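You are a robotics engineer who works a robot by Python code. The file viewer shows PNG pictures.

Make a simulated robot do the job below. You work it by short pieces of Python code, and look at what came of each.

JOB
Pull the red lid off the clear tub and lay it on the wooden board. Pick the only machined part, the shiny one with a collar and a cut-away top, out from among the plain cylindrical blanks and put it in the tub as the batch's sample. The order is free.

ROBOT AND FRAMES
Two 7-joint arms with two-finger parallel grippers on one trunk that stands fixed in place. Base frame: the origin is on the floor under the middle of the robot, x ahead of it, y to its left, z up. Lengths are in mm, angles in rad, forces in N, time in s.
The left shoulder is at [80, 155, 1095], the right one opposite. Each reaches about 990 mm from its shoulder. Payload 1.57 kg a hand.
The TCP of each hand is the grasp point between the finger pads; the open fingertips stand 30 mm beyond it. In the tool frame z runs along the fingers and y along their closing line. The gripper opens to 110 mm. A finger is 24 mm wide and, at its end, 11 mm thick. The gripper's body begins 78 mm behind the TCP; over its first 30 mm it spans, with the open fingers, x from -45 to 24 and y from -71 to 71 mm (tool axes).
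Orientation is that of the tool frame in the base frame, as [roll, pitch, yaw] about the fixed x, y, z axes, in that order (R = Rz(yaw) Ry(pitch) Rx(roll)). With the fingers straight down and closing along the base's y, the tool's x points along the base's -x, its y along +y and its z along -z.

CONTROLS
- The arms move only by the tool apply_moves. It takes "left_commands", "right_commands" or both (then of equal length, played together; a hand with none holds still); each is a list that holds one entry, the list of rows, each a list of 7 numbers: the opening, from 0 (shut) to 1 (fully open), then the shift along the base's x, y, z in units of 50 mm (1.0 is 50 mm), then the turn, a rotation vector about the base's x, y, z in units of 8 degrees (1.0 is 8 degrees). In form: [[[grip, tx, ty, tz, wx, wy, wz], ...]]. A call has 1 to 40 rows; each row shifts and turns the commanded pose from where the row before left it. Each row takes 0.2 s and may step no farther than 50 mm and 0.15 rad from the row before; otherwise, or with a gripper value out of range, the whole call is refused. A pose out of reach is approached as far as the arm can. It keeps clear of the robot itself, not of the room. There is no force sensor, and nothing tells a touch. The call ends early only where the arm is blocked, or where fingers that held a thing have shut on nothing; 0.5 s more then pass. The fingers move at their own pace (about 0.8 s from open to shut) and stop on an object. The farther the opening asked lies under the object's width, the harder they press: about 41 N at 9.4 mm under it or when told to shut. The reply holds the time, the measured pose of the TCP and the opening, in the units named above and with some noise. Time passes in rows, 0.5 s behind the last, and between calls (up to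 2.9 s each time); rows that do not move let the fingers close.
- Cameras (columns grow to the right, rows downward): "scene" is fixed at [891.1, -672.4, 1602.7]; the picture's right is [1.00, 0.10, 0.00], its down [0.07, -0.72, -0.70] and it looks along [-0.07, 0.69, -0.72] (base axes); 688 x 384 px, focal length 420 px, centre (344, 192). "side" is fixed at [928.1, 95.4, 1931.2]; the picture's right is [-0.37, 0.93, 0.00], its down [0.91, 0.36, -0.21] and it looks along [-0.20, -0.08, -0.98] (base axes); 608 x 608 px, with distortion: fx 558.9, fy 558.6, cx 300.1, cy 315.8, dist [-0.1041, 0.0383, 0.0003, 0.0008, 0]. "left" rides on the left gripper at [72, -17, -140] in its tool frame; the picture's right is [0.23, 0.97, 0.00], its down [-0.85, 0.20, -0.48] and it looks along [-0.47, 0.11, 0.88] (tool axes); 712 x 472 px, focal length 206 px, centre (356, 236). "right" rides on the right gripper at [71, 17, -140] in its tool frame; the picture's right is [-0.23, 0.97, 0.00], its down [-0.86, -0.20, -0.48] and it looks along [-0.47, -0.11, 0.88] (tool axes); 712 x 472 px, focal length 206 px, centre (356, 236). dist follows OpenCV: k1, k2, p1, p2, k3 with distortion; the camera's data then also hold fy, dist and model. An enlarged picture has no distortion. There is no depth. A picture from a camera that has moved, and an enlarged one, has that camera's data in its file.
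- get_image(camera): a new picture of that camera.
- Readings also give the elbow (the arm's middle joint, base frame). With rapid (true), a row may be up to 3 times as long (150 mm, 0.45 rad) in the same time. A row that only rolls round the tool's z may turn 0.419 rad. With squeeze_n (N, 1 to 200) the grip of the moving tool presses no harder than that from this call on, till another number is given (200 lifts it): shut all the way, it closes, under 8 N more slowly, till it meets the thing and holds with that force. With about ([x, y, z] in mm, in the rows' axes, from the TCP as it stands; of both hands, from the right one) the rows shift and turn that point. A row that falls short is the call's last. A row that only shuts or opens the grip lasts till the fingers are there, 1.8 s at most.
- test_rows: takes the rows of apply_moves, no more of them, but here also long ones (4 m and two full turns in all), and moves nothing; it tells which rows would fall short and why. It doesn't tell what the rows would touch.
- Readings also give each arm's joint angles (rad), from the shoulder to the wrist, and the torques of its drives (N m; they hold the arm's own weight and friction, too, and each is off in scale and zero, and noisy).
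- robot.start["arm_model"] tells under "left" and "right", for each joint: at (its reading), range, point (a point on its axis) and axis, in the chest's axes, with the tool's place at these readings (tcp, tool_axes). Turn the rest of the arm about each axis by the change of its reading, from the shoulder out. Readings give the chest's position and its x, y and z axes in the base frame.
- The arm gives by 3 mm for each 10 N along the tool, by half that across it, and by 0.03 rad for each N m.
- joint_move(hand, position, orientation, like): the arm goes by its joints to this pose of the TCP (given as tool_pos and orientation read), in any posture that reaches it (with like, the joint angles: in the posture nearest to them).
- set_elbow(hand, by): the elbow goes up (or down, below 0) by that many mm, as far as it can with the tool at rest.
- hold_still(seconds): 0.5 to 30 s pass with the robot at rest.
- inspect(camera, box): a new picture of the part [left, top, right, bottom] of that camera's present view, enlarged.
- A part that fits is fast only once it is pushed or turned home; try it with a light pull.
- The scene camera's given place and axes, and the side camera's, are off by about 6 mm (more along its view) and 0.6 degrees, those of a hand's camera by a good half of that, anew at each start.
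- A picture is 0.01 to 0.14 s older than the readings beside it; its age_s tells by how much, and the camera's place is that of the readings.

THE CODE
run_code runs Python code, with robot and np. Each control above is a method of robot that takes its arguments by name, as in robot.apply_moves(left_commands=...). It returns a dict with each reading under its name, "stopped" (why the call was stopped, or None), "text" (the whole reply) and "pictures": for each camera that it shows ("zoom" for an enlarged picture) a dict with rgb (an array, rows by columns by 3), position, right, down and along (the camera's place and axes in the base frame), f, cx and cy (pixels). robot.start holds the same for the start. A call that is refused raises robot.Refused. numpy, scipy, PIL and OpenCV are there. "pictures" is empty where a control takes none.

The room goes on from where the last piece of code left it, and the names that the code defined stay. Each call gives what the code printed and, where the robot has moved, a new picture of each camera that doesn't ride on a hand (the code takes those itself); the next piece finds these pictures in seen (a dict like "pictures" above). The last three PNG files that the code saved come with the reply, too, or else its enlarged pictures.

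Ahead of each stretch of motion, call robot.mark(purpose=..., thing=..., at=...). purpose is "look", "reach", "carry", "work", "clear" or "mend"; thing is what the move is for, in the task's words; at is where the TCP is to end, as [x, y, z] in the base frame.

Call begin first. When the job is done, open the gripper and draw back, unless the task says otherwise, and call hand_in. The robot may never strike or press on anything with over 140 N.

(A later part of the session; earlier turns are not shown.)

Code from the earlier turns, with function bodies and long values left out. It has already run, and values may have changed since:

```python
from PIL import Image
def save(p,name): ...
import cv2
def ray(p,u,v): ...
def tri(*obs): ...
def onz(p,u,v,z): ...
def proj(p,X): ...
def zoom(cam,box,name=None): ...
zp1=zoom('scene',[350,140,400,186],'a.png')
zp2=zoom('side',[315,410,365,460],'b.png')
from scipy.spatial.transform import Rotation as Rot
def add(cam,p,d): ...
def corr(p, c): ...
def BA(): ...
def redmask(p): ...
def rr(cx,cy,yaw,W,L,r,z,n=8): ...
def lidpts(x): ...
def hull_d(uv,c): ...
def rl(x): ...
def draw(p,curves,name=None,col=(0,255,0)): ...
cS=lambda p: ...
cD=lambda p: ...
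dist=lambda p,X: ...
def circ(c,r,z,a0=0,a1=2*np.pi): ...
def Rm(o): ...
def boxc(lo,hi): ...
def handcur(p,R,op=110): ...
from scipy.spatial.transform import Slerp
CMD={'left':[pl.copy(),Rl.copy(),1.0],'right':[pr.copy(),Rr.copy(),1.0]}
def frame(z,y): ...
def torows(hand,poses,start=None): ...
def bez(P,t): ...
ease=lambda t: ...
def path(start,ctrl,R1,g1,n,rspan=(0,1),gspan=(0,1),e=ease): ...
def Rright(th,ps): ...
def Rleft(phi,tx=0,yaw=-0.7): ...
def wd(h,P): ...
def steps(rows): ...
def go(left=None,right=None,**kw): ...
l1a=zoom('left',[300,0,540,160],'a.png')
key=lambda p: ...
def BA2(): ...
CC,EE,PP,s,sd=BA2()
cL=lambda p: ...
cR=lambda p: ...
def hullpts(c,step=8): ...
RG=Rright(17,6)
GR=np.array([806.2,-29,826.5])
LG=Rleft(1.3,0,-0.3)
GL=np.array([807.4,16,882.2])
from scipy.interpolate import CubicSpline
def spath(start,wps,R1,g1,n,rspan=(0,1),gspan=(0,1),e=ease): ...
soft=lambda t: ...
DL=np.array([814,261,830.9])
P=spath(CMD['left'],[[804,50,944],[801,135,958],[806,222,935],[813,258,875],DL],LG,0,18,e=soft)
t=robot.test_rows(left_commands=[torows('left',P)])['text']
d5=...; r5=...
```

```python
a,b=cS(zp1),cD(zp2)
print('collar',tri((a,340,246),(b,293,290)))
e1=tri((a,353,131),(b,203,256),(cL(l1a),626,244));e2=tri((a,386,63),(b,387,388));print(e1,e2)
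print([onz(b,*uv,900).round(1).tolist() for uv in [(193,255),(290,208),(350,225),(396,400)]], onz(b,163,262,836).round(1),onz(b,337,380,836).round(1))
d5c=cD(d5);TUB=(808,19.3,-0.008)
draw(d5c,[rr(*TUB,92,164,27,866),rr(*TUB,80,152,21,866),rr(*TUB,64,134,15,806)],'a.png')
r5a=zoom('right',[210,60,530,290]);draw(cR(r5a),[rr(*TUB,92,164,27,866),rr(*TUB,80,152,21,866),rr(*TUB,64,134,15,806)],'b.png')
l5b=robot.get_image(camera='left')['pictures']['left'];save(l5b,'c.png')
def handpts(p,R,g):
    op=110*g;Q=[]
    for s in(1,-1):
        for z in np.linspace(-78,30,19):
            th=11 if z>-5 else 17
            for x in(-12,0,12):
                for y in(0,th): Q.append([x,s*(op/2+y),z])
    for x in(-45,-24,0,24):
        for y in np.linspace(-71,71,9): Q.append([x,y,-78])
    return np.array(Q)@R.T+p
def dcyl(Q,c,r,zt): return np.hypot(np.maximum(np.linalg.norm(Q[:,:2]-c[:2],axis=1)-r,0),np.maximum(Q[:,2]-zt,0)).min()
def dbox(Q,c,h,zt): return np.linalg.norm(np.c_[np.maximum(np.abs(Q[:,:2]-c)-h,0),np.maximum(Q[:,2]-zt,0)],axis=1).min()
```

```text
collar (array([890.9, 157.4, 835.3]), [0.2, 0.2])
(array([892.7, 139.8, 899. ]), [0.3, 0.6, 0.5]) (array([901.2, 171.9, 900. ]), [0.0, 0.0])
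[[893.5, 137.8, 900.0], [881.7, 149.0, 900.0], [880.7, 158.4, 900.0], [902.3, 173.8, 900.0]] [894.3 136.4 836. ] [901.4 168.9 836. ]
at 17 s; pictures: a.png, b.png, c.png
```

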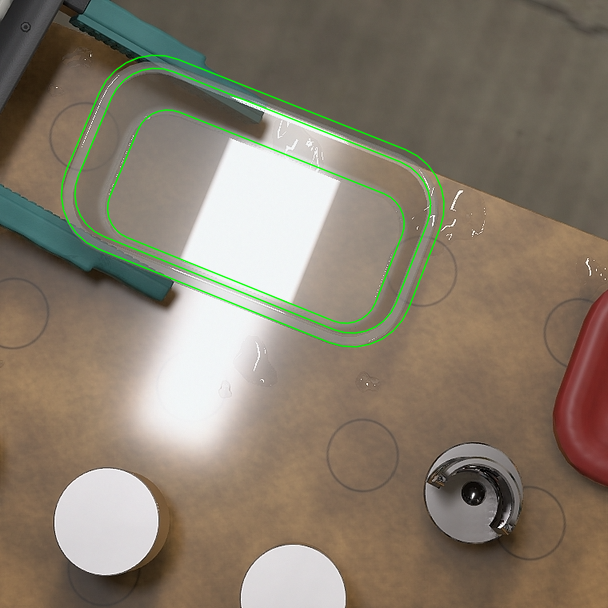

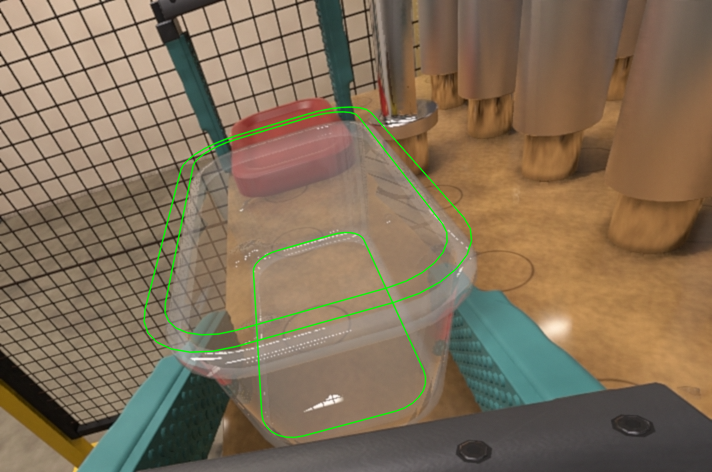

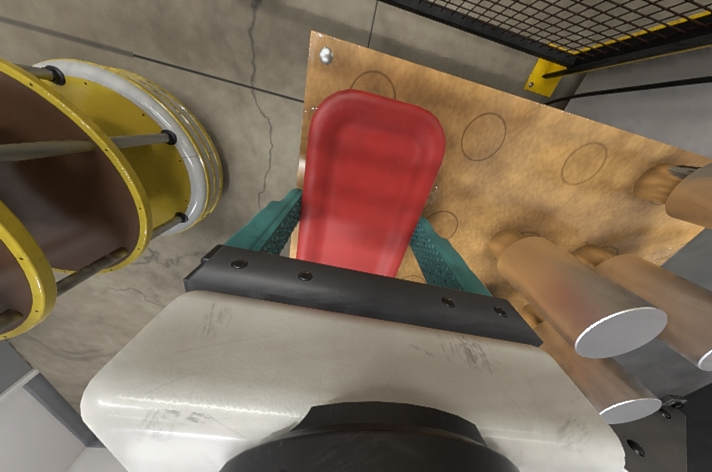

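```python
def ortho(p,z,x0,x1,y0,y1,s=5,name=None,grid=10):
    ys,xs=np.meshgrid(np.arange(y0,y1,1/s),np.arange(x0,x1,1/s))
    uv=proj(p,np.c_[xs.ravel(),ys.ravel(),np.full(xs.size,z)]).astype(np.float32)-.5
    im=cv2.remap(np.asarray(p['rgb']).astype(np.uint8),uv[:,0].reshape(xs.shape),uv[:,1].reshape(xs.shape),cv2.INTER_CUBIC)
    for x in range(int(x0),int(x1),grid):
        cv2.line(im,(0,int((x-x0)*s)),(10,int((x-x0)*s)),(255,255,0),1);cv2.putText(im,str(x),(12,int((x-x0)*s)+4),0,.35,(255,255,0),1)
    for y in range(int(y0),int(y1),grid):
        cv2.line(im,(int((y-y0)*s),0),(int((y-y0)*s),10),(255,255,0),1);cv2.putText(im,str(y),(int((y-y0)*s)-10,22),0,.35,(255,255,0),1)
    if name: Image.fromarray(im).save(name)
    return im
d6=zoom('side',[215,305,340,430]);s6=zoom('scene',[305,168,375,232],'c.png')
ortho(cD(d6),857,740,880,-110,110,4.5,'a.png');ortho(cS(s6),857,740,880,-110,110,4.5,'b.png');
```

```text
at 17 s; pictures: c.png, a.png, b.png
```

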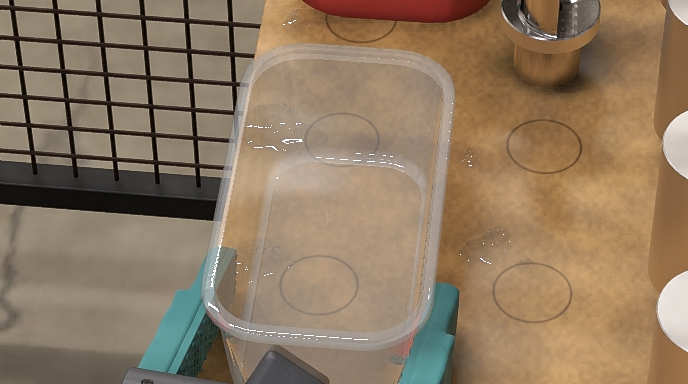

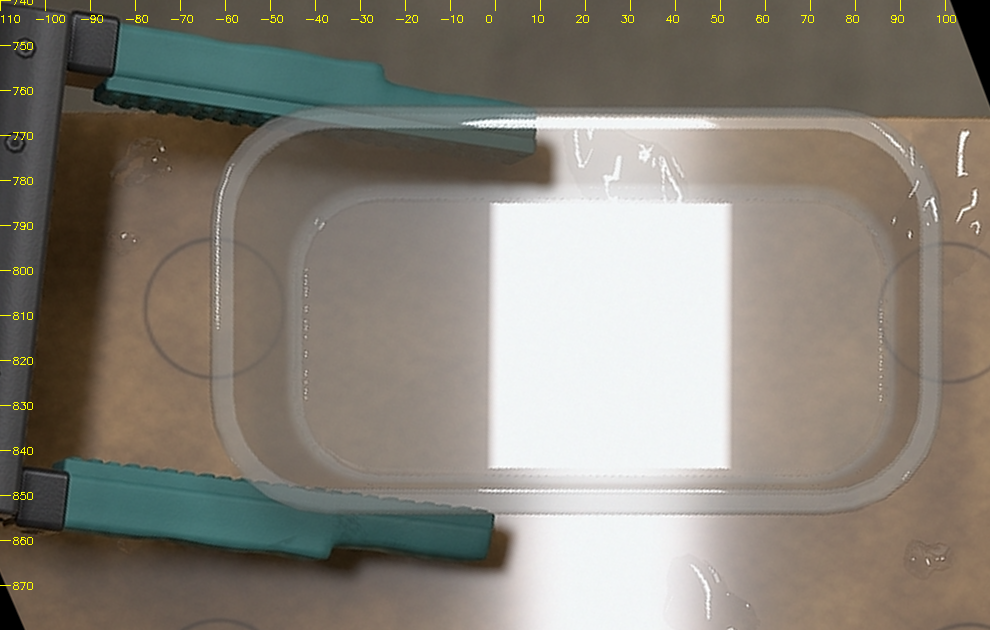

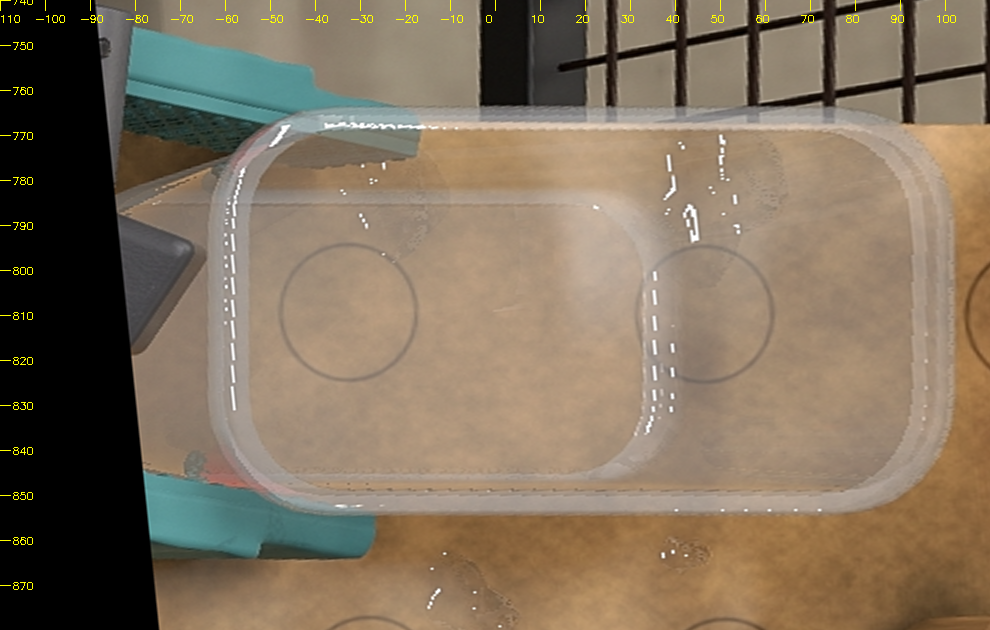

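```python
ZB=800.8
def plan(M,A,yawc,phi=55,zc=874,dtip=11.5,lift=15,base=(808.7,-34),zf=805):
    ya,ph=np.radians([yawc,phi]);h=np.array([np.cos(ya),-np.sin(ya),0]);c=np.array([np.sin(ya),np.cos(ya),0])
    R1=frame(h*np.sin(ph)+[0,0,-np.cos(ph)],c);G=np.r_[M,zc]-(30-dtip)*R1[:,2]
    t2=np.radians(90-lift-phi);R2=frame([0,-np.sin(t2),-np.cos(t2)],[-1,0,0])
    A3=np.r_[A,ZB]
    pts=np.r_[circ(A,15,ZB),circ(A,15,ZB+14),circ(A,22.3,ZB+27),circ(A,22.3,ZB+34.7)]
    for z in (40,60,80,99): pts=np.r_[pts,circ(M,20.3-(z-35)*1.8/64,ZB+z,np.pi/2-ya,3*np.pi/2-ya)]
    loc=(pts-G)@R1;b=R2@(R1.T@(A3-G))
    T=np.array([base[0]-((R2@(R1.T@(np.r_[M,zc]-G)))[0]),base[1]-b[1],zf-(loc@R2.T)[:,2].min()])
    return G,R1,T,R2,loc
GP,RP,TP,RT,LOC=plan(np.array([898,156.]),np.array([890.9,157.4]),13.3)
print(GP.round(1),TP.round(1),np.degrees(Rot.from_matrix(RT@RP.T).magnitude()),np.degrees(Rot.from_matrix(LG@RP.T).magnitude()),'tip low',handpts(TP,RT,.36)[:,2].min(),'collar low',(LOC[80:120]@RT.T+TP)[:,2].min())
preP=GP-45*RP[:,2]
A0=[[DL,LG,1.0]]+path([DL,LG,1.0],[DL+[-1,0,42]],LG,1.0,4,e=lambda t:.5*t+.5*t*t)
A1=path(A0[-1],[[808,252,925],preP-45*RP[:,2]+[0,0,5],preP],RP,0.56,16,gspan=(.15,.8))
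A2=path(A1[-1],[GP],RP,0.56,6)
preT=TP+[0,0,68]
A3=spath([GP,RP,0],[GP+[-4,-2,45],[850,125,975],[815,62,955],preT],RT,0,24,rspan=(.2,.92),e=soft)
A4=path(A3[-1],[TP],RT,0,8)
for nm,P in (('A1',A1),('A2',A2)):
    print(nm,'part',[round(dcyl(handpts(*p),np.array([894,157]),21,900)) for p in P],'blank',min(dcyl(handpts(*p),PP[k],22.5,902) for p in P for k in('C5','C6','C7')).round(),'lid',min(dbox(handpts(*p),[814,264],[49,85],819) for p in P).round())
print('carry blank',[round(min(dcyl(np.r_[handpts(p,R,.36),LOC@R.T+p],PP[k],22.5,902) for k in('C4','C5','C6','C7'))) for p,R,g in A3])
print('carry tub',[round(dbox(np.r_[handpts(p,R,.36),LOC@R.T+p],[808.7,18],[45,81],860)) for p,R,g in A3])
ALL=A0+A1+A2+A3+A4
print(wd('left',ALL),steps(torows('left',ALL)))
print(robot.test_rows(left_commands=[torows('left',ALL[::-2][::-1])])['text'])
```

```text
[883.3 159.5 884.6] [808.7  44.9 848.8] 121.02325742765841 91.56274590187803 tip low 816.5473495125959 collar low 805.0
A1 part [72, 73, 73, 72, 69, 64, 58, 52, 46, 39, 33, 27, 22, 18, 15, 14] blank 54.0 lid 27.0
A2 part [12, 10, 10, 10, 10, 10] blank 17.0 lid 57.0
carry blank [17, 18, 18, 18, 19, 24, 32, 42, 53, 62, 71, 80, 87, 90, 92, 94, 96, 97, 97, 98, 98, 98, 95, 94]
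carry tub [35, 38, 42, 47, 46, 43, 41, 32, 25, 27, 29, 34, 39, 41, 42, 41, 38, 35, 31, 26, 22, 19, 15, 13]
[736, 735, 735, 735, 735, 731, 724, 716, 706, 693, 679, 663, 647, 631, 616, 603, 593, 586, 581, 579, 578, 581, 588, 596, 604, 611, 615, 615, 614, 613, 613, 612, 612, 613, 615, 619, 626, 634, 644, 656, 668, 680, 692, 702, 711, 718, 724, 728, 731, 730, 730, 730, 729, 729, 728, 728, 728, 728, 729] (np.float64(14.4), np.float64(0.162))
every row is in reach
at 17 s; pictures: scene, side
```

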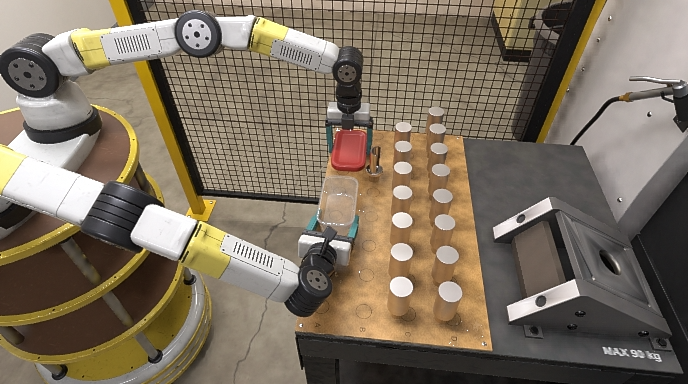

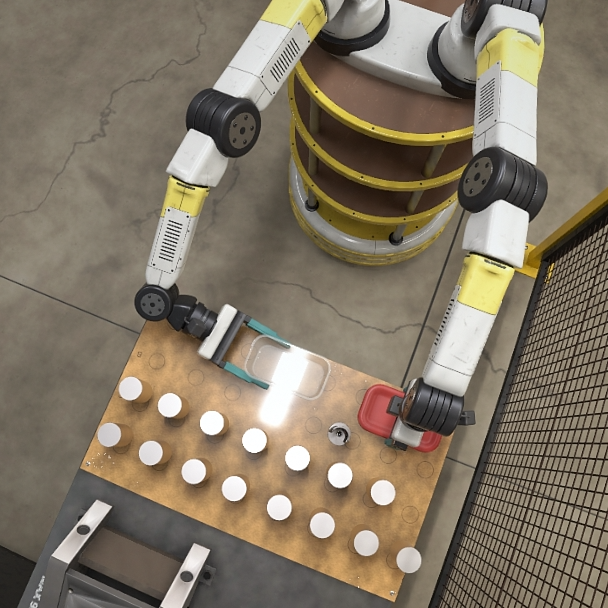

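```python
AM=robot.start['arm_model'];CP=np.array(robot.start['chest position']);CA=np.array(robot.start['chest axes']).T
def fk(h,q):
    m=AM[h];R=np.eye(3);t=np.zeros(3);ax=[];pt=[]
    for i in range(7):
        a=np.array(m['axis'][i]);p=np.array(m['point'][i]);ax.append(CA@R@a);pt.append(CA@(R@p+t)+CP)
        Ri=Rot.from_rotvec(a/np.linalg.norm(a)*(q[i]-m['at'][i])).as_matrix();t=t+R@(p-Ri@p);R=R@Ri
    P=CA@(R@np.array(m['tcp'])+t)+CP;RR=CA@R@np.array(m['tool_axes']).T
    return P,RR,np.array([np.r_[np.cross(a,P-p)/300,a] for a,p in zip(ax,pt)]).T
def simik(h,q,poses):
    q=np.array(q,float);out=[]
    for p,R,g in poses:
        for _ in range(40):
            P,RR,J=fk(h,q);e=np.r_[(p-P)/300,Rot.from_matrix(R@RR.T).as_rotvec()]
            q+=.4*J.T@np.linalg.solve(J@J.T+1e-5*np.eye(6),e)
        out.append(q.copy())
    return np.array(out)
print(fk('left',r5['left_joint angles'])[0])
for phi in (55,45,38,33):
    GP,RP,TP,RT,LOC=plan(np.array([898,156.]),np.array([890.9,157.4]),13.3,phi=phi,dtip=3+12/np.tan(np.radians(phi)),base=(808.7,-39))
    preP=GP-55*RP[:,2]
    A1=path(A0[-1],[[808,252,925],preP-35*RP[:,2],preP],RP,0.56,16,gspan=(.15,.8));A2=path(A1[-1],[GP],RP,0.56,6)
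    A3=spath([GP,RP,0],[GP+[-4,-2,45],[850,125,975],[815,66,955],TP+[0,0,68]],RT,0,24,rspan=(.15,.95),e=soft);A4=path(A3[-1],[TP],RT,0,8)
    Q=simik('left',r5['left_joint angles'],A0+A1+A2+A3+A4)
    print(phi,'grasp q',Q[26].round(2),'end',Q[-1].round(2),'min|q6|',np.abs(Q[:,5]).min().round(2),'max step',np.abs(np.diff(Q,axis=0)).max(0).round(2),max(wd('left',A3+A4)))
```

```text
[809.94579796 261.57401853 836.16172728]
55 grasp q [ 0.35  1.06  0.42  1.41  0.13 -0.18 -0.76] end [-0.21  1.37 -0.63  0.61  0.84  1.31  1.36] min|q6| 0.0 max step [0.12 0.05 0.18 0.1  0.1  0.14 0.18] 730
45 grasp q [ 0.17  1.03  0.16  1.27  0.05  0.1  -0.48] end [-0.05  1.35 -0.24  0.6   0.63  1.27  1.35] min|q6| 0.06 max step [0.05 0.05 0.07 0.08 0.04 0.11 0.13] 729
38 grasp q [ 0.11  1.06  0.1   1.13 -0.05  0.31 -0.33] end [ 0.05  1.37 -0.03  0.58  0.55  1.27  1.33] min|q6| 0.28 max step [0.02 0.04 0.03 0.07 0.04 0.1  0.12] 731
33 grasp q [ 0.09  1.1   0.09  1.01 -0.11  0.47 -0.27] end [0.11 1.41 0.1  0.54 0.5  1.28 1.32] min|q6| 0.45 max step [0.02 0.04 0.03 0.06 0.04 0.1  0.12] 733
at 17 s; pictures: none, as the robot has not moved
```

```python
GP,RP,TP,RT,LOC=plan(np.array([898,156.]),np.array([890.9,157.4]),13.3,phi=38,dtip=18,base=(808.7,-39))
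preP=GP-58*RP[:,2]
n=9
A0=[[DL,LG,1.0]]+path([DL,LG,1.0],[DL+[-1,0,35],DL+[-2,-3,62]],Slerp([0,1],Rot.from_matrix([LG,RP]))(.1).as_matrix(),1.0,n,rspan=(.55,1),e=lambda t:.6*t+.4*t*t)
B0=[[GR,RG,1.0]]+path([GR,RG,1.0],[GR-70*RG[:,2],GR-125*RG[:,2]+[-8,0,0],[758,-175,910]],Rright(27,12),1.0,n,rspan=(.1,1))
A1=path(A0[-1],[[812,245,935],preP-32*RP[:,2],preP],RP,0.56,14,gspan=(.1,.8))
print(wd('right',B0),steps(torows('right',B0)),steps(torows('left',A0+A1)))
print('right vs tub',[round(dbox(handpts(*p),[808.7,18],[41,77],860)) for p in B0])
print('left vs lid',[round(dbox(handpts(*p),[814,264],[49,85],819)) for p in A0+A1])
print('part',[round(dcyl(handpts(*p),np.array([894,157]),21,900)) for p in A1])
t=robot.test_rows(left_commands=[torows('left',A0)],right_commands=[torows('right',B0)])['text'];print(t)
if 'every row' in t:
    robot.mark(purpose='clear',thing='red lid and clear tub',at=A0[-1][0].tolist())
    r6=go(A0,B0)
    zoom('scene',[290,110,420,260],'a.png');save(robot.get_image(camera='left')['pictures']['left'],'b.png')
```

```text
[736, 735, 732, 727, 720, 712, 702, 692, 683, 677] (np.float64(25.7), np.float64(0.033)) (np.float64(13.5), np.float64(0.124))
right vs tub [9, 9, 8, 7, 22, 42, 61, 80, 94, 104]
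left vs lid [5, 5, 6, 6, 7, 13, 19, 26, 33, 41, 44, 49, 55, 61, 67, 74, 79, 84, 88, 91, 89, 86, 82, 80]
part [76, 76, 74, 70, 64, 57, 50, 43, 37, 31, 26, 21, 18, 17]
every row is in reach
stopped None t 20.9
left [810.5, 257.9, 894.5] err [-1.5 -0.1  1.6] [ 0.11  0.01 -0.16] open 110.0 
   q [0.244, 1.157, 0.29, 0.724, -0.389, 1.213, -1.464] tau [-5.95, -28.01, 3.94, -4.73, 0.03, -0.19, -0.07] elbow [445.7, 253.0, 1205.0]
right [757.2, -174.6, 910.7] err [-0.8  0.4  0.7] [ 0.07 -0.08  0.25] open 109.9 
   q [0.438, 1.11, 0.152, 1.094, 0.855, 1.253, 0.977] tau [-2.4, -28.57, 5.09, -2.85, 0.77, 0.49, -0.03] elbow [417.7, -327.1, 1211.1]
at 21 s; pictures: scene, side, a.png, b.png
```

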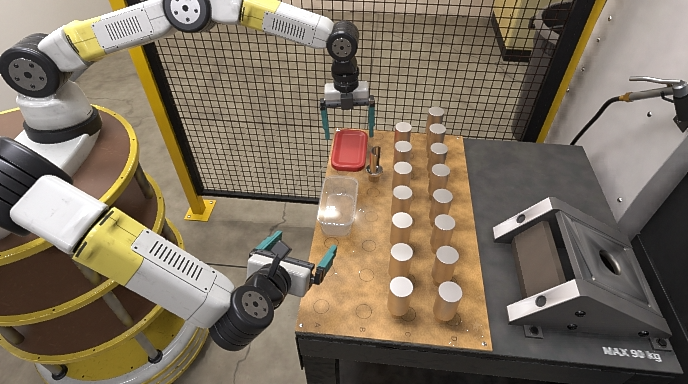

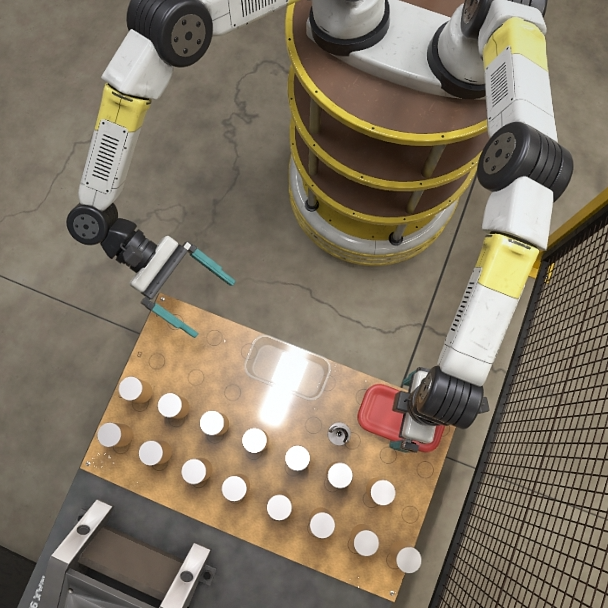

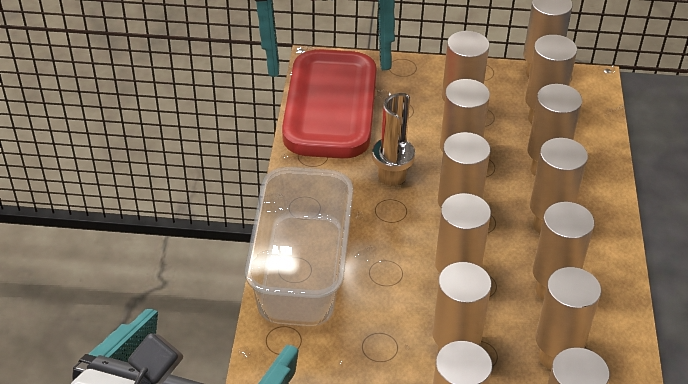

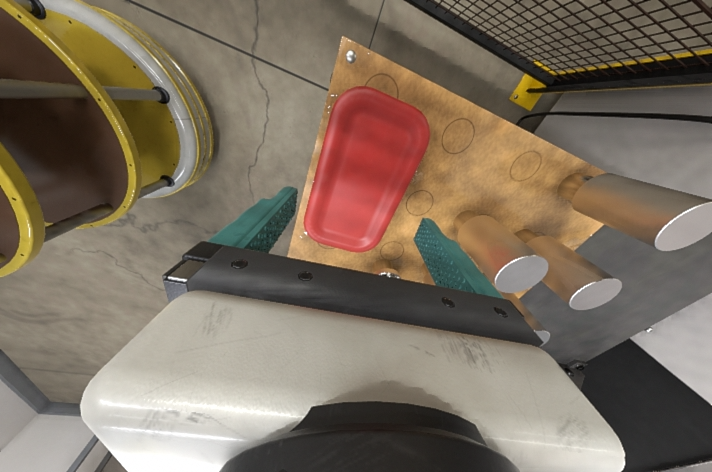

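```python
d7=zoom('side',[235,315,340,420]);s7=zoom('scene',[305,168,375,242])
t=robot.test_rows(left_commands=[torows('left',A1+path(A1[-1],[GP],RP,0.56,6))])['text'];print(t)
if 'every row' in t:
    robot.mark(purpose='reach',thing='machined part',at=GP.round(1).tolist())
    r7=go(A1)
    def partcur(M,A,yawc):
        ya=np.radians(yawc);return [circ(A,15,ZB),circ(A,22.3,ZB+27),circ(A,22.3,ZB+34.7),circ(M,18.5,ZB+99,np.pi/2-ya,3*np.pi/2-ya),circ(M,20.3,ZB+35,np.pi/2-ya,3*np.pi/2-ya)]
    PC=partcur([898,156.],[890.9,157.4],13.3)
    l7=zoom('left',[280,150,440,270]);draw(cL(l7),PC,'a.png')
    d7b=zoom('side',[305,385,385,465]);p7,R7=np.array(r7['left_tool_pos']),Rm(r7['left_orientation'])
    draw(cD(d7b),PC+handcur(p7,R7,r7['left_opening'])[:12],'b.png')
    ortho(cD(d7),859,750,870,-80,120,5,'c.png')
```

```text
every row is in reach
stopped None t 24.2
left [853.7, 165.5, 930.7] err [-2.4 -0.4  1.5] [0.19 0.09 0.1 ] open 63.2 
   q [0.133, 0.883, 0.117, 1.353, -0.094, 0.265, -0.293] tau [-5.67, -25.4, 3.9, -4.82, 0.03, -1.14, -0.08] elbow [404.7, 226.2, 1306.5]
right [757.1, -174.8, 910.6] err [-0.9  0.2  0.6] [ 0.13 -0.07  0.13] open 109.9 
   q [0.438, 1.112, 0.152, 1.094, 0.853, 1.253, 0.977] tau [-2.81, -28.41, 5.25, -3.13, 0.8, 0.57, -0.05] elbow [417.7, -327.1, 1211.1]
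at 24 s; pictures: scene, side, a.png, b.png, c.png
```

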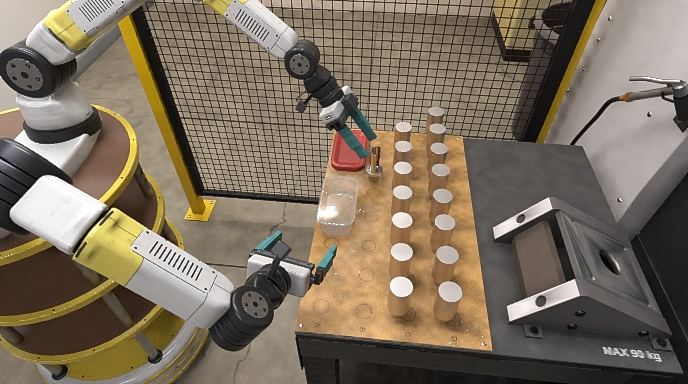

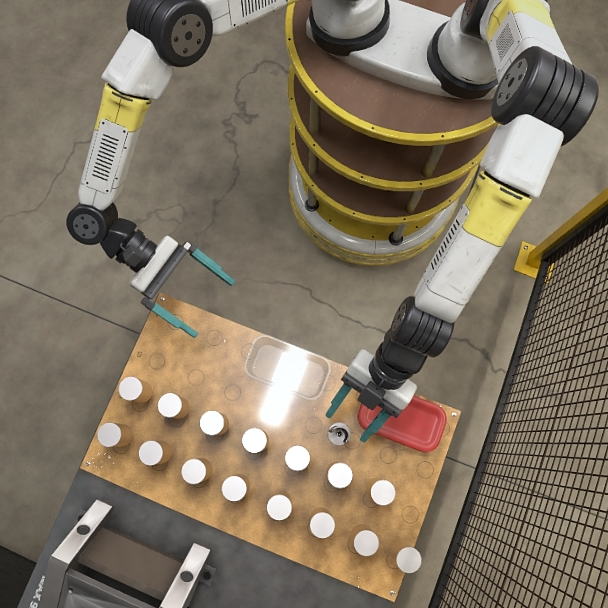

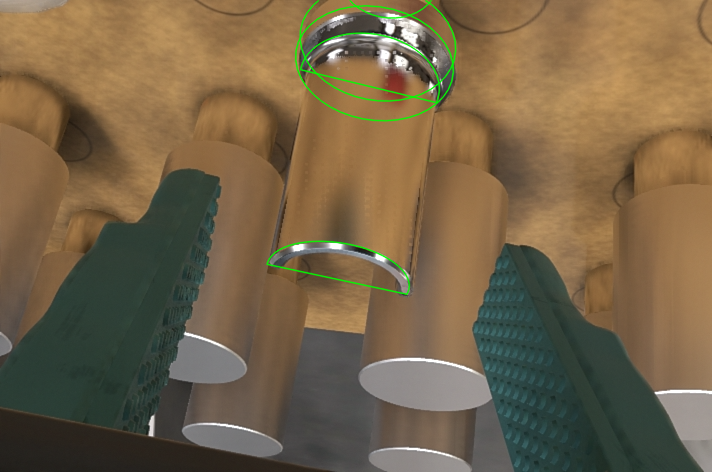

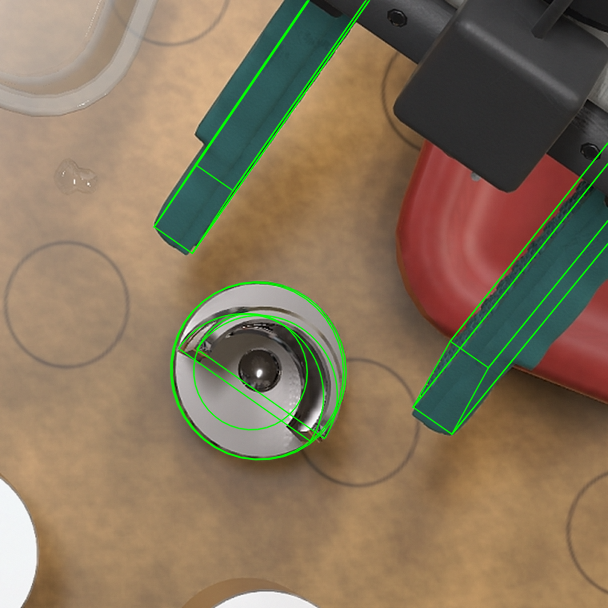

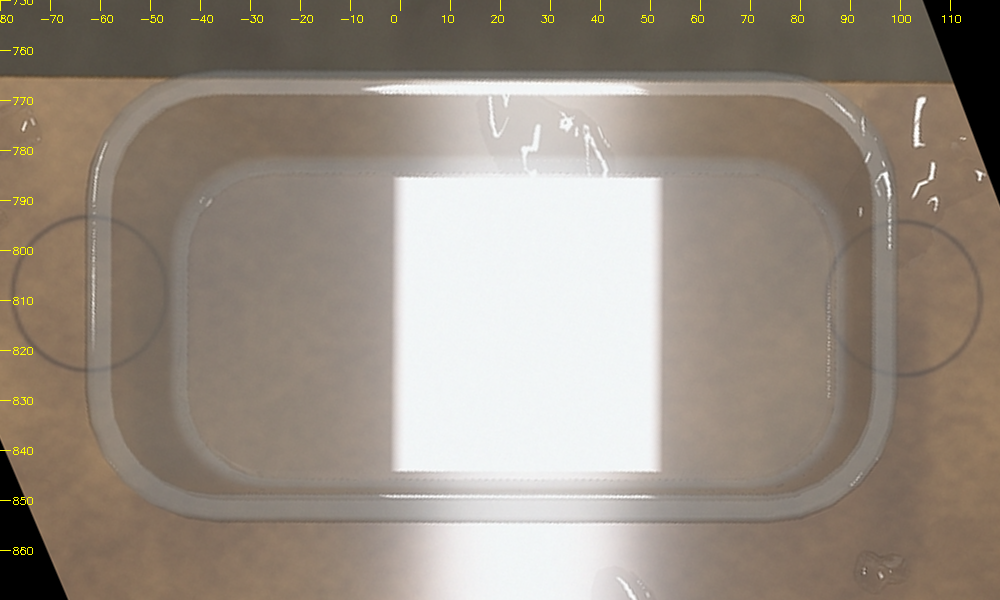

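```python
CMD['left'][0]=CMD['left'][0]+[-1.9,-0.2,1.4]
P=path(CMD['left'],[GP],RP,0.50,7)+[[GP,RP,0.0]]
robot.mark(purpose='reach',thing='machined part',at=GP.round(1).tolist())
r8=go(P)
p8,R8=np.array(r8['left_tool_pos']),Rm(r8['left_orientation'])
l8=zoom('left',[260,130,460,290]);draw(cL(l8),PC,'a.png')
s8=zoom('scene',[335,125,415,190]);draw(cS(s8),PC,'b.png')
d8=zoom('side',[305,385,385,465],'c.png')
```

```text
stopped None t 27.0
left [890.5, 158.2, 884.6] err [-0.3  0.5  1.1] [ 0.09 -0.3  -0.07] open 36.6 
   q [0.12, 1.045, 0.115, 1.164, -0.098, 0.288, -0.298] tau [-6.26, -25.98, 3.9, -4.58, 0.12, -0.92, -0.03] elbow [436.7, 220.5, 1251.0]
right [757.2, -174.7, 910.6] err [-0.8  0.3  0.6] [ 0.13 -0.07  0.13] open 109.9 
   q [0.438, 1.112, 0.152, 1.094, 0.855, 1.253, 0.977] tau [-2.32, -28.83, 4.96, -3.11, 0.78, 0.55, -0.07] elbow [417.7, -327.1, 1211.1]
at 27 s; pictures: scene, side, a.png, b.png, c.png
```

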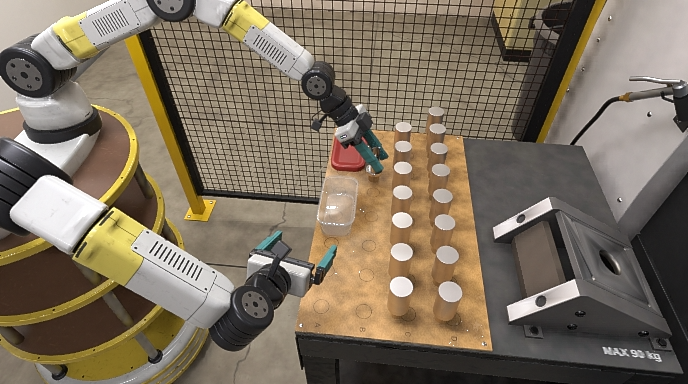

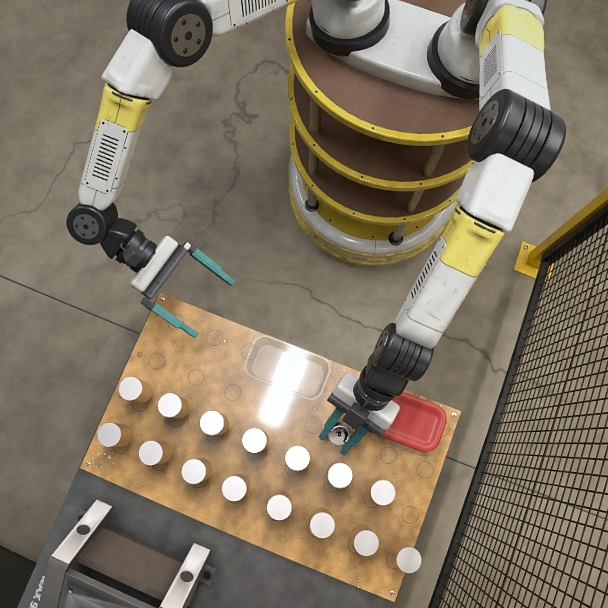

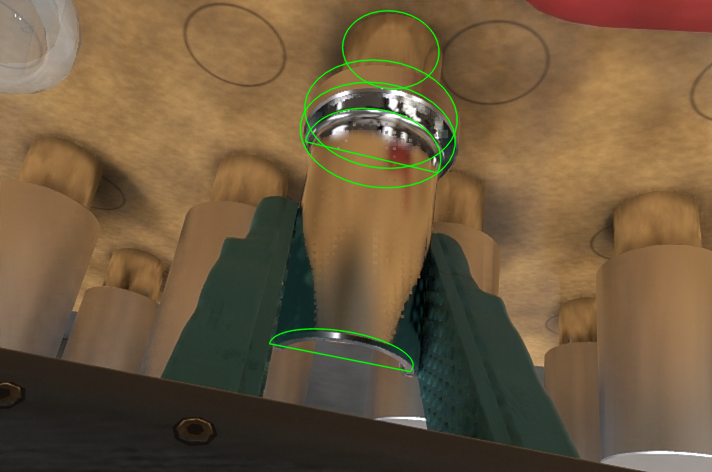

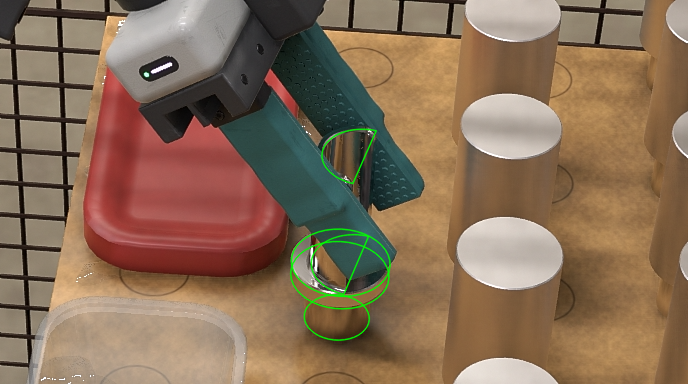

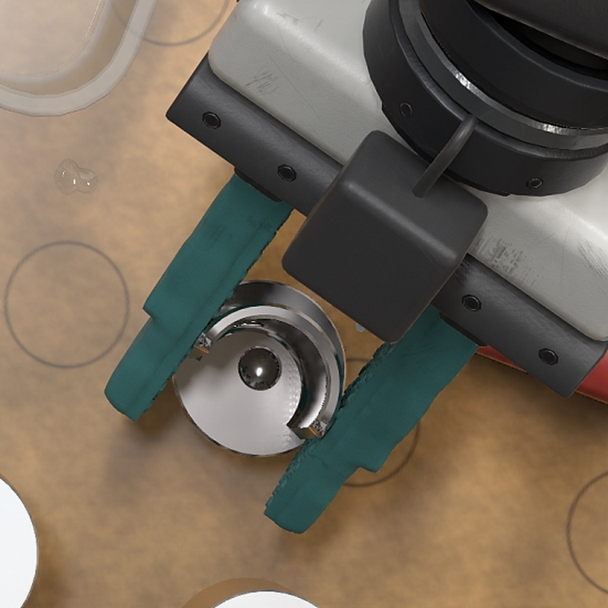

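```python
preT=TP+[0,0,70]
A3=spath(CMD['left'],[GP+[-4,-2,40],[855,128,962],[818,70,948],preT],RT,0,26,rspan=(.15,.97),e=soft);A4=path(A3[-1],[TP],RT,0,8)
print('blank',[round(min(dcyl(np.r_[handpts(p,R,.34),LOC@R.T+p],PP[k],22.5,902) for k in('C4','C5','C6','C7'))) for p,R,g in A3])
ct=[round(dbox(np.r_[handpts(p,R,.34),LOC@R.T+p],[808.7,18],[45,81],860)) for p,R,g in A3];print('tub',ct)
print(TP,wd('left',A3+A4),steps(torows('left',A3)))
t=robot.test_rows(left_commands=[torows('left',A3+A4)])['text'];print(t)
if 'every row' in t and min(ct)>=12 and steps(torows('left',A3))[1]<.15:
    robot.mark(purpose='carry',thing='machined part',at=TP.round(1).tolist())
    r9=go(A3)
    p9,R9=np.array(r9['left_tool_pos']),Rm(r9['left_orientation'])
    PCL=[(c-p8)@R8 for c in PC]
    TUB=(809,18.2,-0.002);TC=[rr(*TUB,90,162,27,859),rr(*TUB,80,152,22,859),rr(*TUB,62,134,16,805)]
    l9=zoom('left',[260,130,460,290],'a.png')
    l9b=zoom('left',[220,90,500,300]);draw(cL(l9b),TC+[c@R9.T+p9 for c in PCL],'b.png')
    s9=zoom('scene',[295,140,385,240]);draw(cS(s9),TC+[c@R9.T+p9 for c in PCL],'c.png')
```

```text
blank [14, 14, 14, 14, 16, 18, 23, 30, 40, 52, 60, 67, 74, 79, 84, 89, 93, 96, 95, 95, 96, 89, 83, 79, 77, 76]
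tub [39, 41, 44, 47, 45, 42, 38, 32, 22, 18, 20, 23, 27, 31, 33, 34, 33, 32, 29, 27, 24, 21, 19, 17, 16, 15]
[808.7         40.79923683 841.04168249] [666, 666, 665, 665, 669, 673, 678, 683, 687, 692, 697, 702, 706, 711, 715, 718, 721, 724, 726, 727, 728, 729, 729, 729, 729, 729, 729, 729, 729, 729, 729, 730, 731, 731] (np.float64(12.5), np.float64(0.131))
every row is in reach
stopped None t 32.5
left [810.5, 40.6, 910.5] err [ 1.8 -0.2 -0.5] [ 0.1  -0.26 -0.11] open 36.6 
   q [0.04, 1.234, -0.005, 0.663, 0.511, 1.299, 1.37] tau [-6.19, -29.05, 3.52, -5.49, 1.31, 0.19, -0.12] elbow [461.9, 187.2, 1183.9]
right [757.1, -174.9, 910.6] err [-0.9  0.1  0.6] [ 0.13 -0.07  0.13] open 109.9 
   q [0.438, 1.11, 0.152, 1.096, 0.855, 1.253, 0.977] tau [-2.77, -28.49, 5.25, -3.07, 0.81, 0.53, -0.04] elbow [416.0, -327.0, 1208.4]
at 32 s; pictures: scene, side, a.png, b.png, c.png
```

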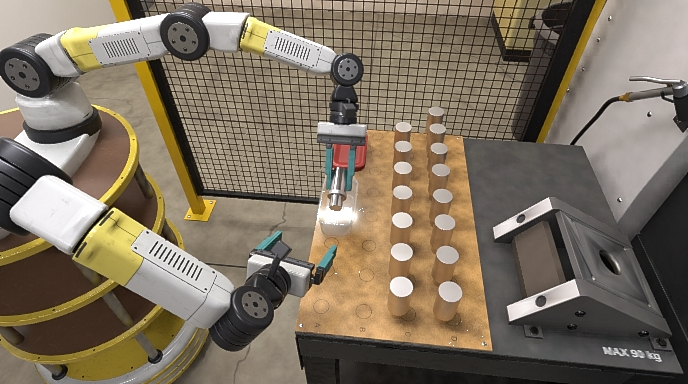

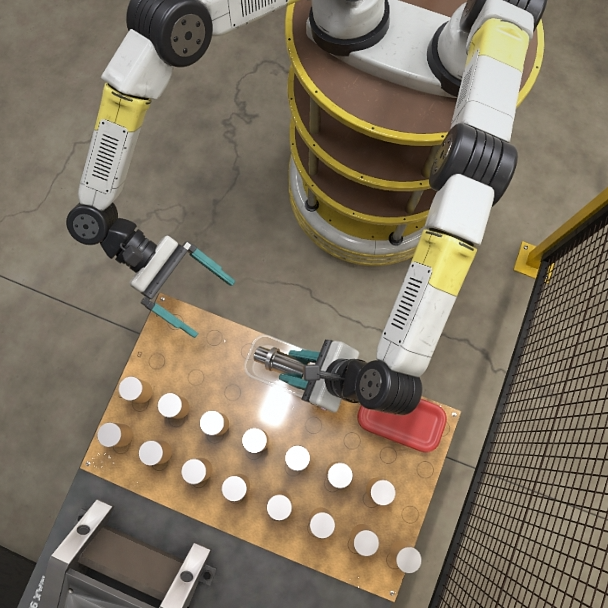

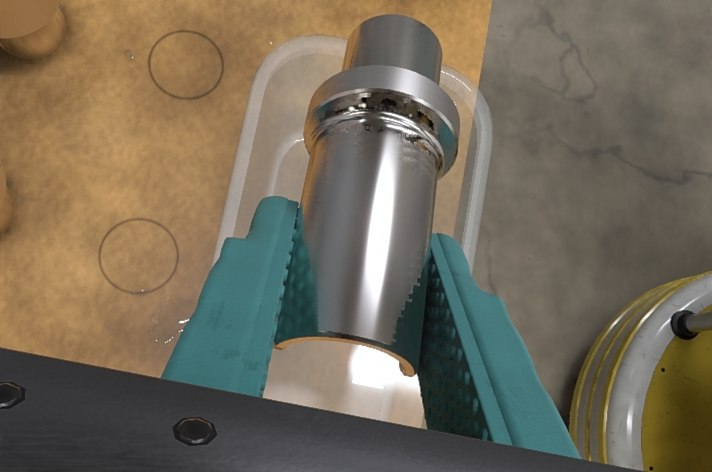

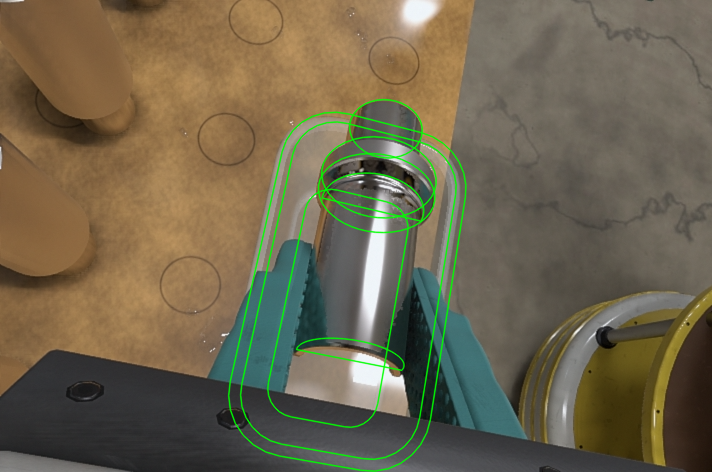

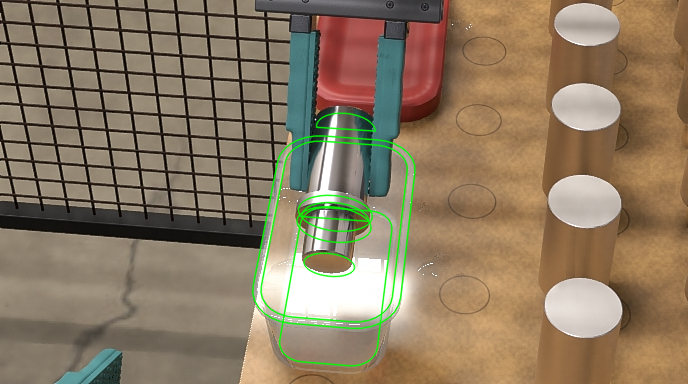

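```python
def fingcur(p,R,op):
    cs=[]
    for s in(1,-1):
        for x in (11,):
            cs.append(np.array([[x,s*op/2,30],[x,s*(op/2+10),30],[x,s*(op/2+11),-4],[x,s*(op/2+15.5),-6],[x,s*(op/2+15.5),-60],[x,s*op/2,-60]],float))
    return [c@R.T+p for c in cs]
s9b=zoom('scene',[310,150,370,200]);draw(cS(s9b),fingcur(p9,R9,37.6),'a.png')
d9=zoom('side',[235,315,340,420]);draw(cD(d9),TC[:2]+fingcur(p9,R9,37.6)+[c@R9.T+p9 for c in PCL],'b.png')
ortho(cL(l9),859,750,870,-80,60,6,'c.png');
print((LOC@R9.T+p9).min(0),(LOC@R9.T+p9).max(0))
```

```text
[788.47055981 -43.06892043 874.36659568] [833.03455476  58.3382993  925.47498514]
at 32 s; pictures: a.png, b.png, c.png
```

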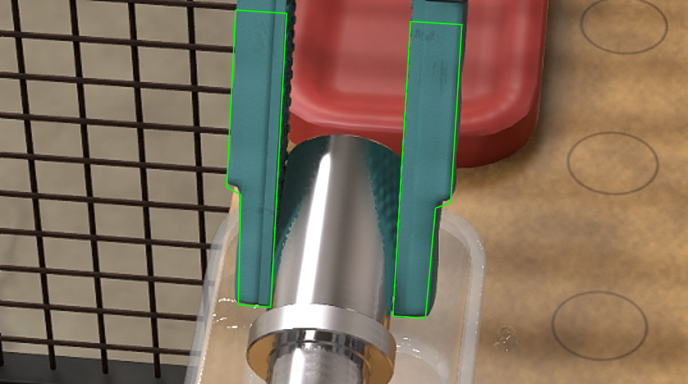

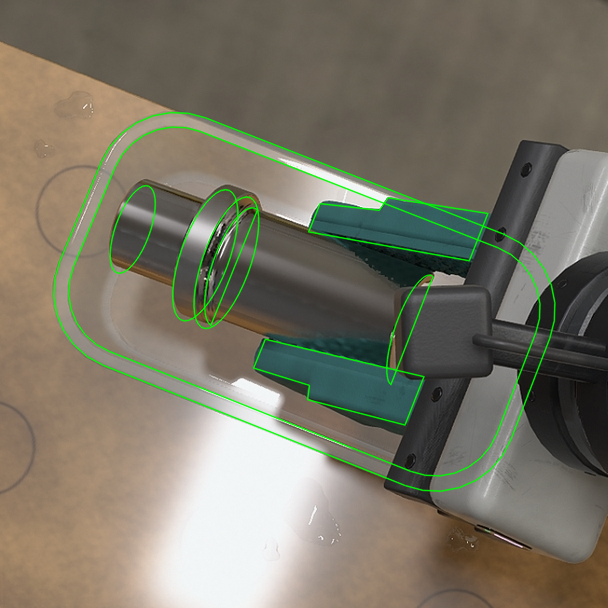

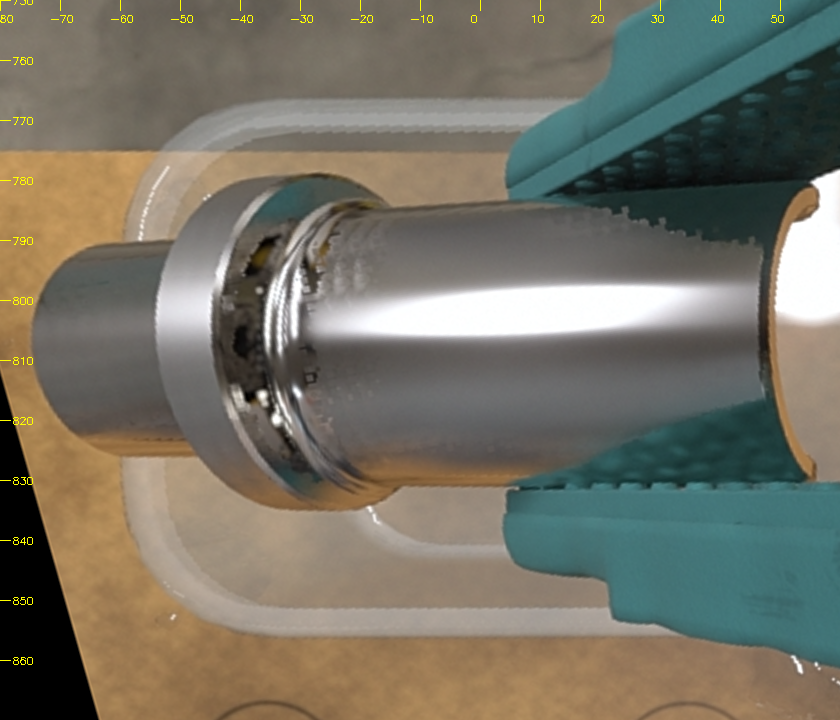

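```python
t2=np.radians(35);RT2=frame([0,-np.sin(t2),-np.cos(t2)],[-1,0,0])
LOC8=((LOC@RP.T+GP)-p8)@R8
TP2=np.array([808.0,40.5,803.8-(LOC8@RT2.T)[:,2].min()])
print(TP2,'tip low',handpts(TP2,RT2,.34)[:,2].min(),(LOC8@RT2.T+TP2).min(0))
A4=path(CMD['left'],[TP2+[0,0,22],TP2],RT2,0,10,rspan=(0,.6))
robot.mark(purpose='carry',thing='machined part',at=TP2.round(1).tolist())
r10=go(A4)
p10,R10=np.array(r10['left_tool_pos']),Rm(r10['left_orientation'])
l10=zoom('left',[260,130,460,290],'a.png')
s10=zoom('scene',[305,168,375,242]);draw(cS(s10),TC[:1],'b.png')
save(robot.get_image(camera='right')['pictures']['right'],'c.png')
```

```text
[808.          40.5        842.79553697] tip low 811.3380584080622 [786.55068132 -43.90424836 803.8       ]
stopped None t 34.8
left [808.5, 40.7, 842.8] err [0.5 0.2 0. ] [-0.07 -0.22 -0.2 ] open 36.6 
   q [0.042, 1.326, -0.014, 0.653, 0.499, 1.222, 1.332] tau [-6.63, -29.23, 3.31, -5.34, 1.13, 0.2, -0.03] elbow [471.2, 179.6, 1149.3]
right [757.2, -174.9, 910.6] err [-0.8  0.1  0.6] [ 0.13 -0.07  0.13] open 109.9 
   q [0.438, 1.11, 0.152, 1.096, 0.855, 1.253, 0.977] tau [-2.32, -28.67, 5.03, -2.95, 0.77, 0.54, -0.02] elbow [416.0, -327.0, 1208.4]
at 35 s; pictures: scene, side, a.png, b.png, c.png
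```

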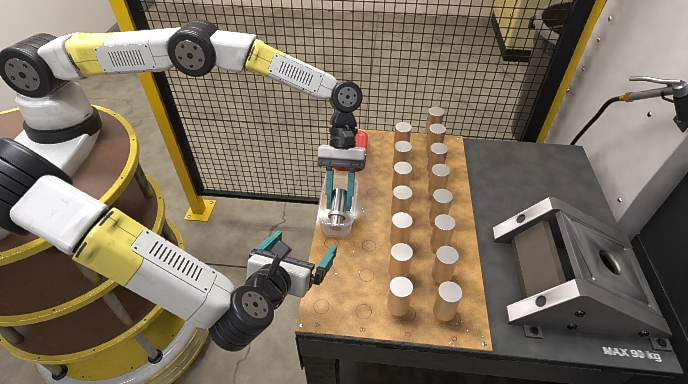

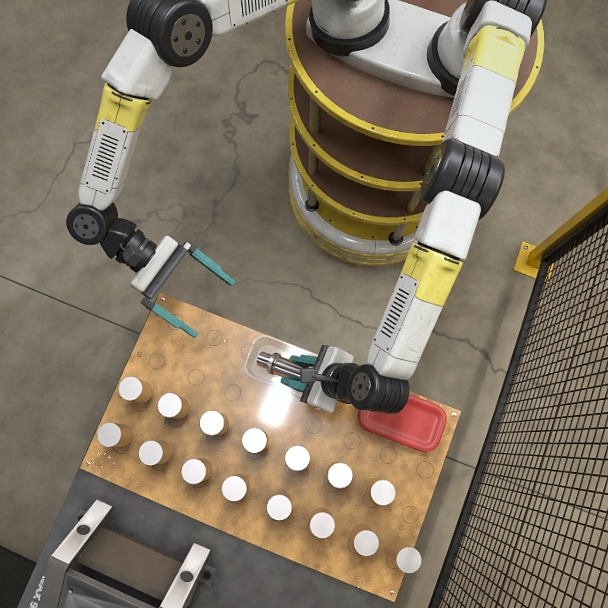

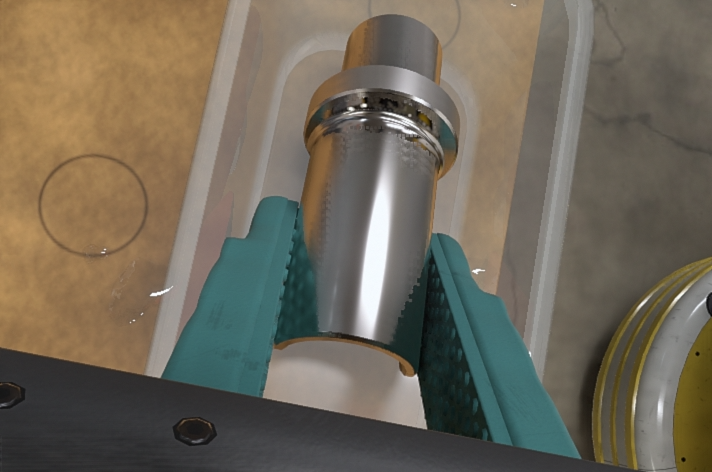

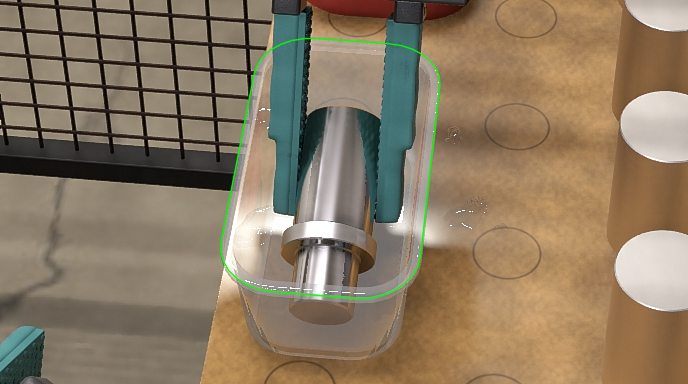

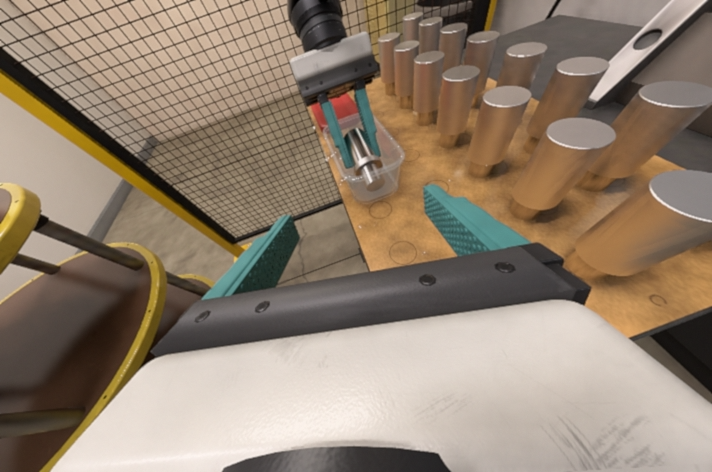

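```python
TP3=TP2+[0.2,0,-2.5]
robot.mark(purpose='carry',thing='machined part',at=TP3.round(1).tolist())
r11=go(path(CMD['left'],[TP3],RT2,0,2))
l11=zoom('left',[260,130,460,290],'a.png');zoom('right',[305,105,425,215],'b.png');
```

```text
stopped None t 35.7
left [808.2, 40.6, 839.6] err [ 0.   0.1 -0.7] [-0.12 -0.21 -0.26] open 36.6 
   q [0.044, 1.33, -0.014, 0.651, 0.499, 1.222, 1.328] tau [-6.28, -28.5, 3.51, -5.45, 1.14, 0.37, -0.08] elbow [469.0, 181.9, 1147.0]
right [757.1, -174.9, 910.6] err [-0.9  0.1  0.6] [ 0.13 -0.07  0.13] open 109.9 
   q [0.438, 1.11, 0.152, 1.096, 0.855, 1.253, 0.977] tau [-2.58, -28.79, 5.13, -3.13, 0.77, 0.56, -0.04] elbow [416.0, -327.0, 1208.4]
at 36 s; pictures: scene, side, a.png, b.png
```

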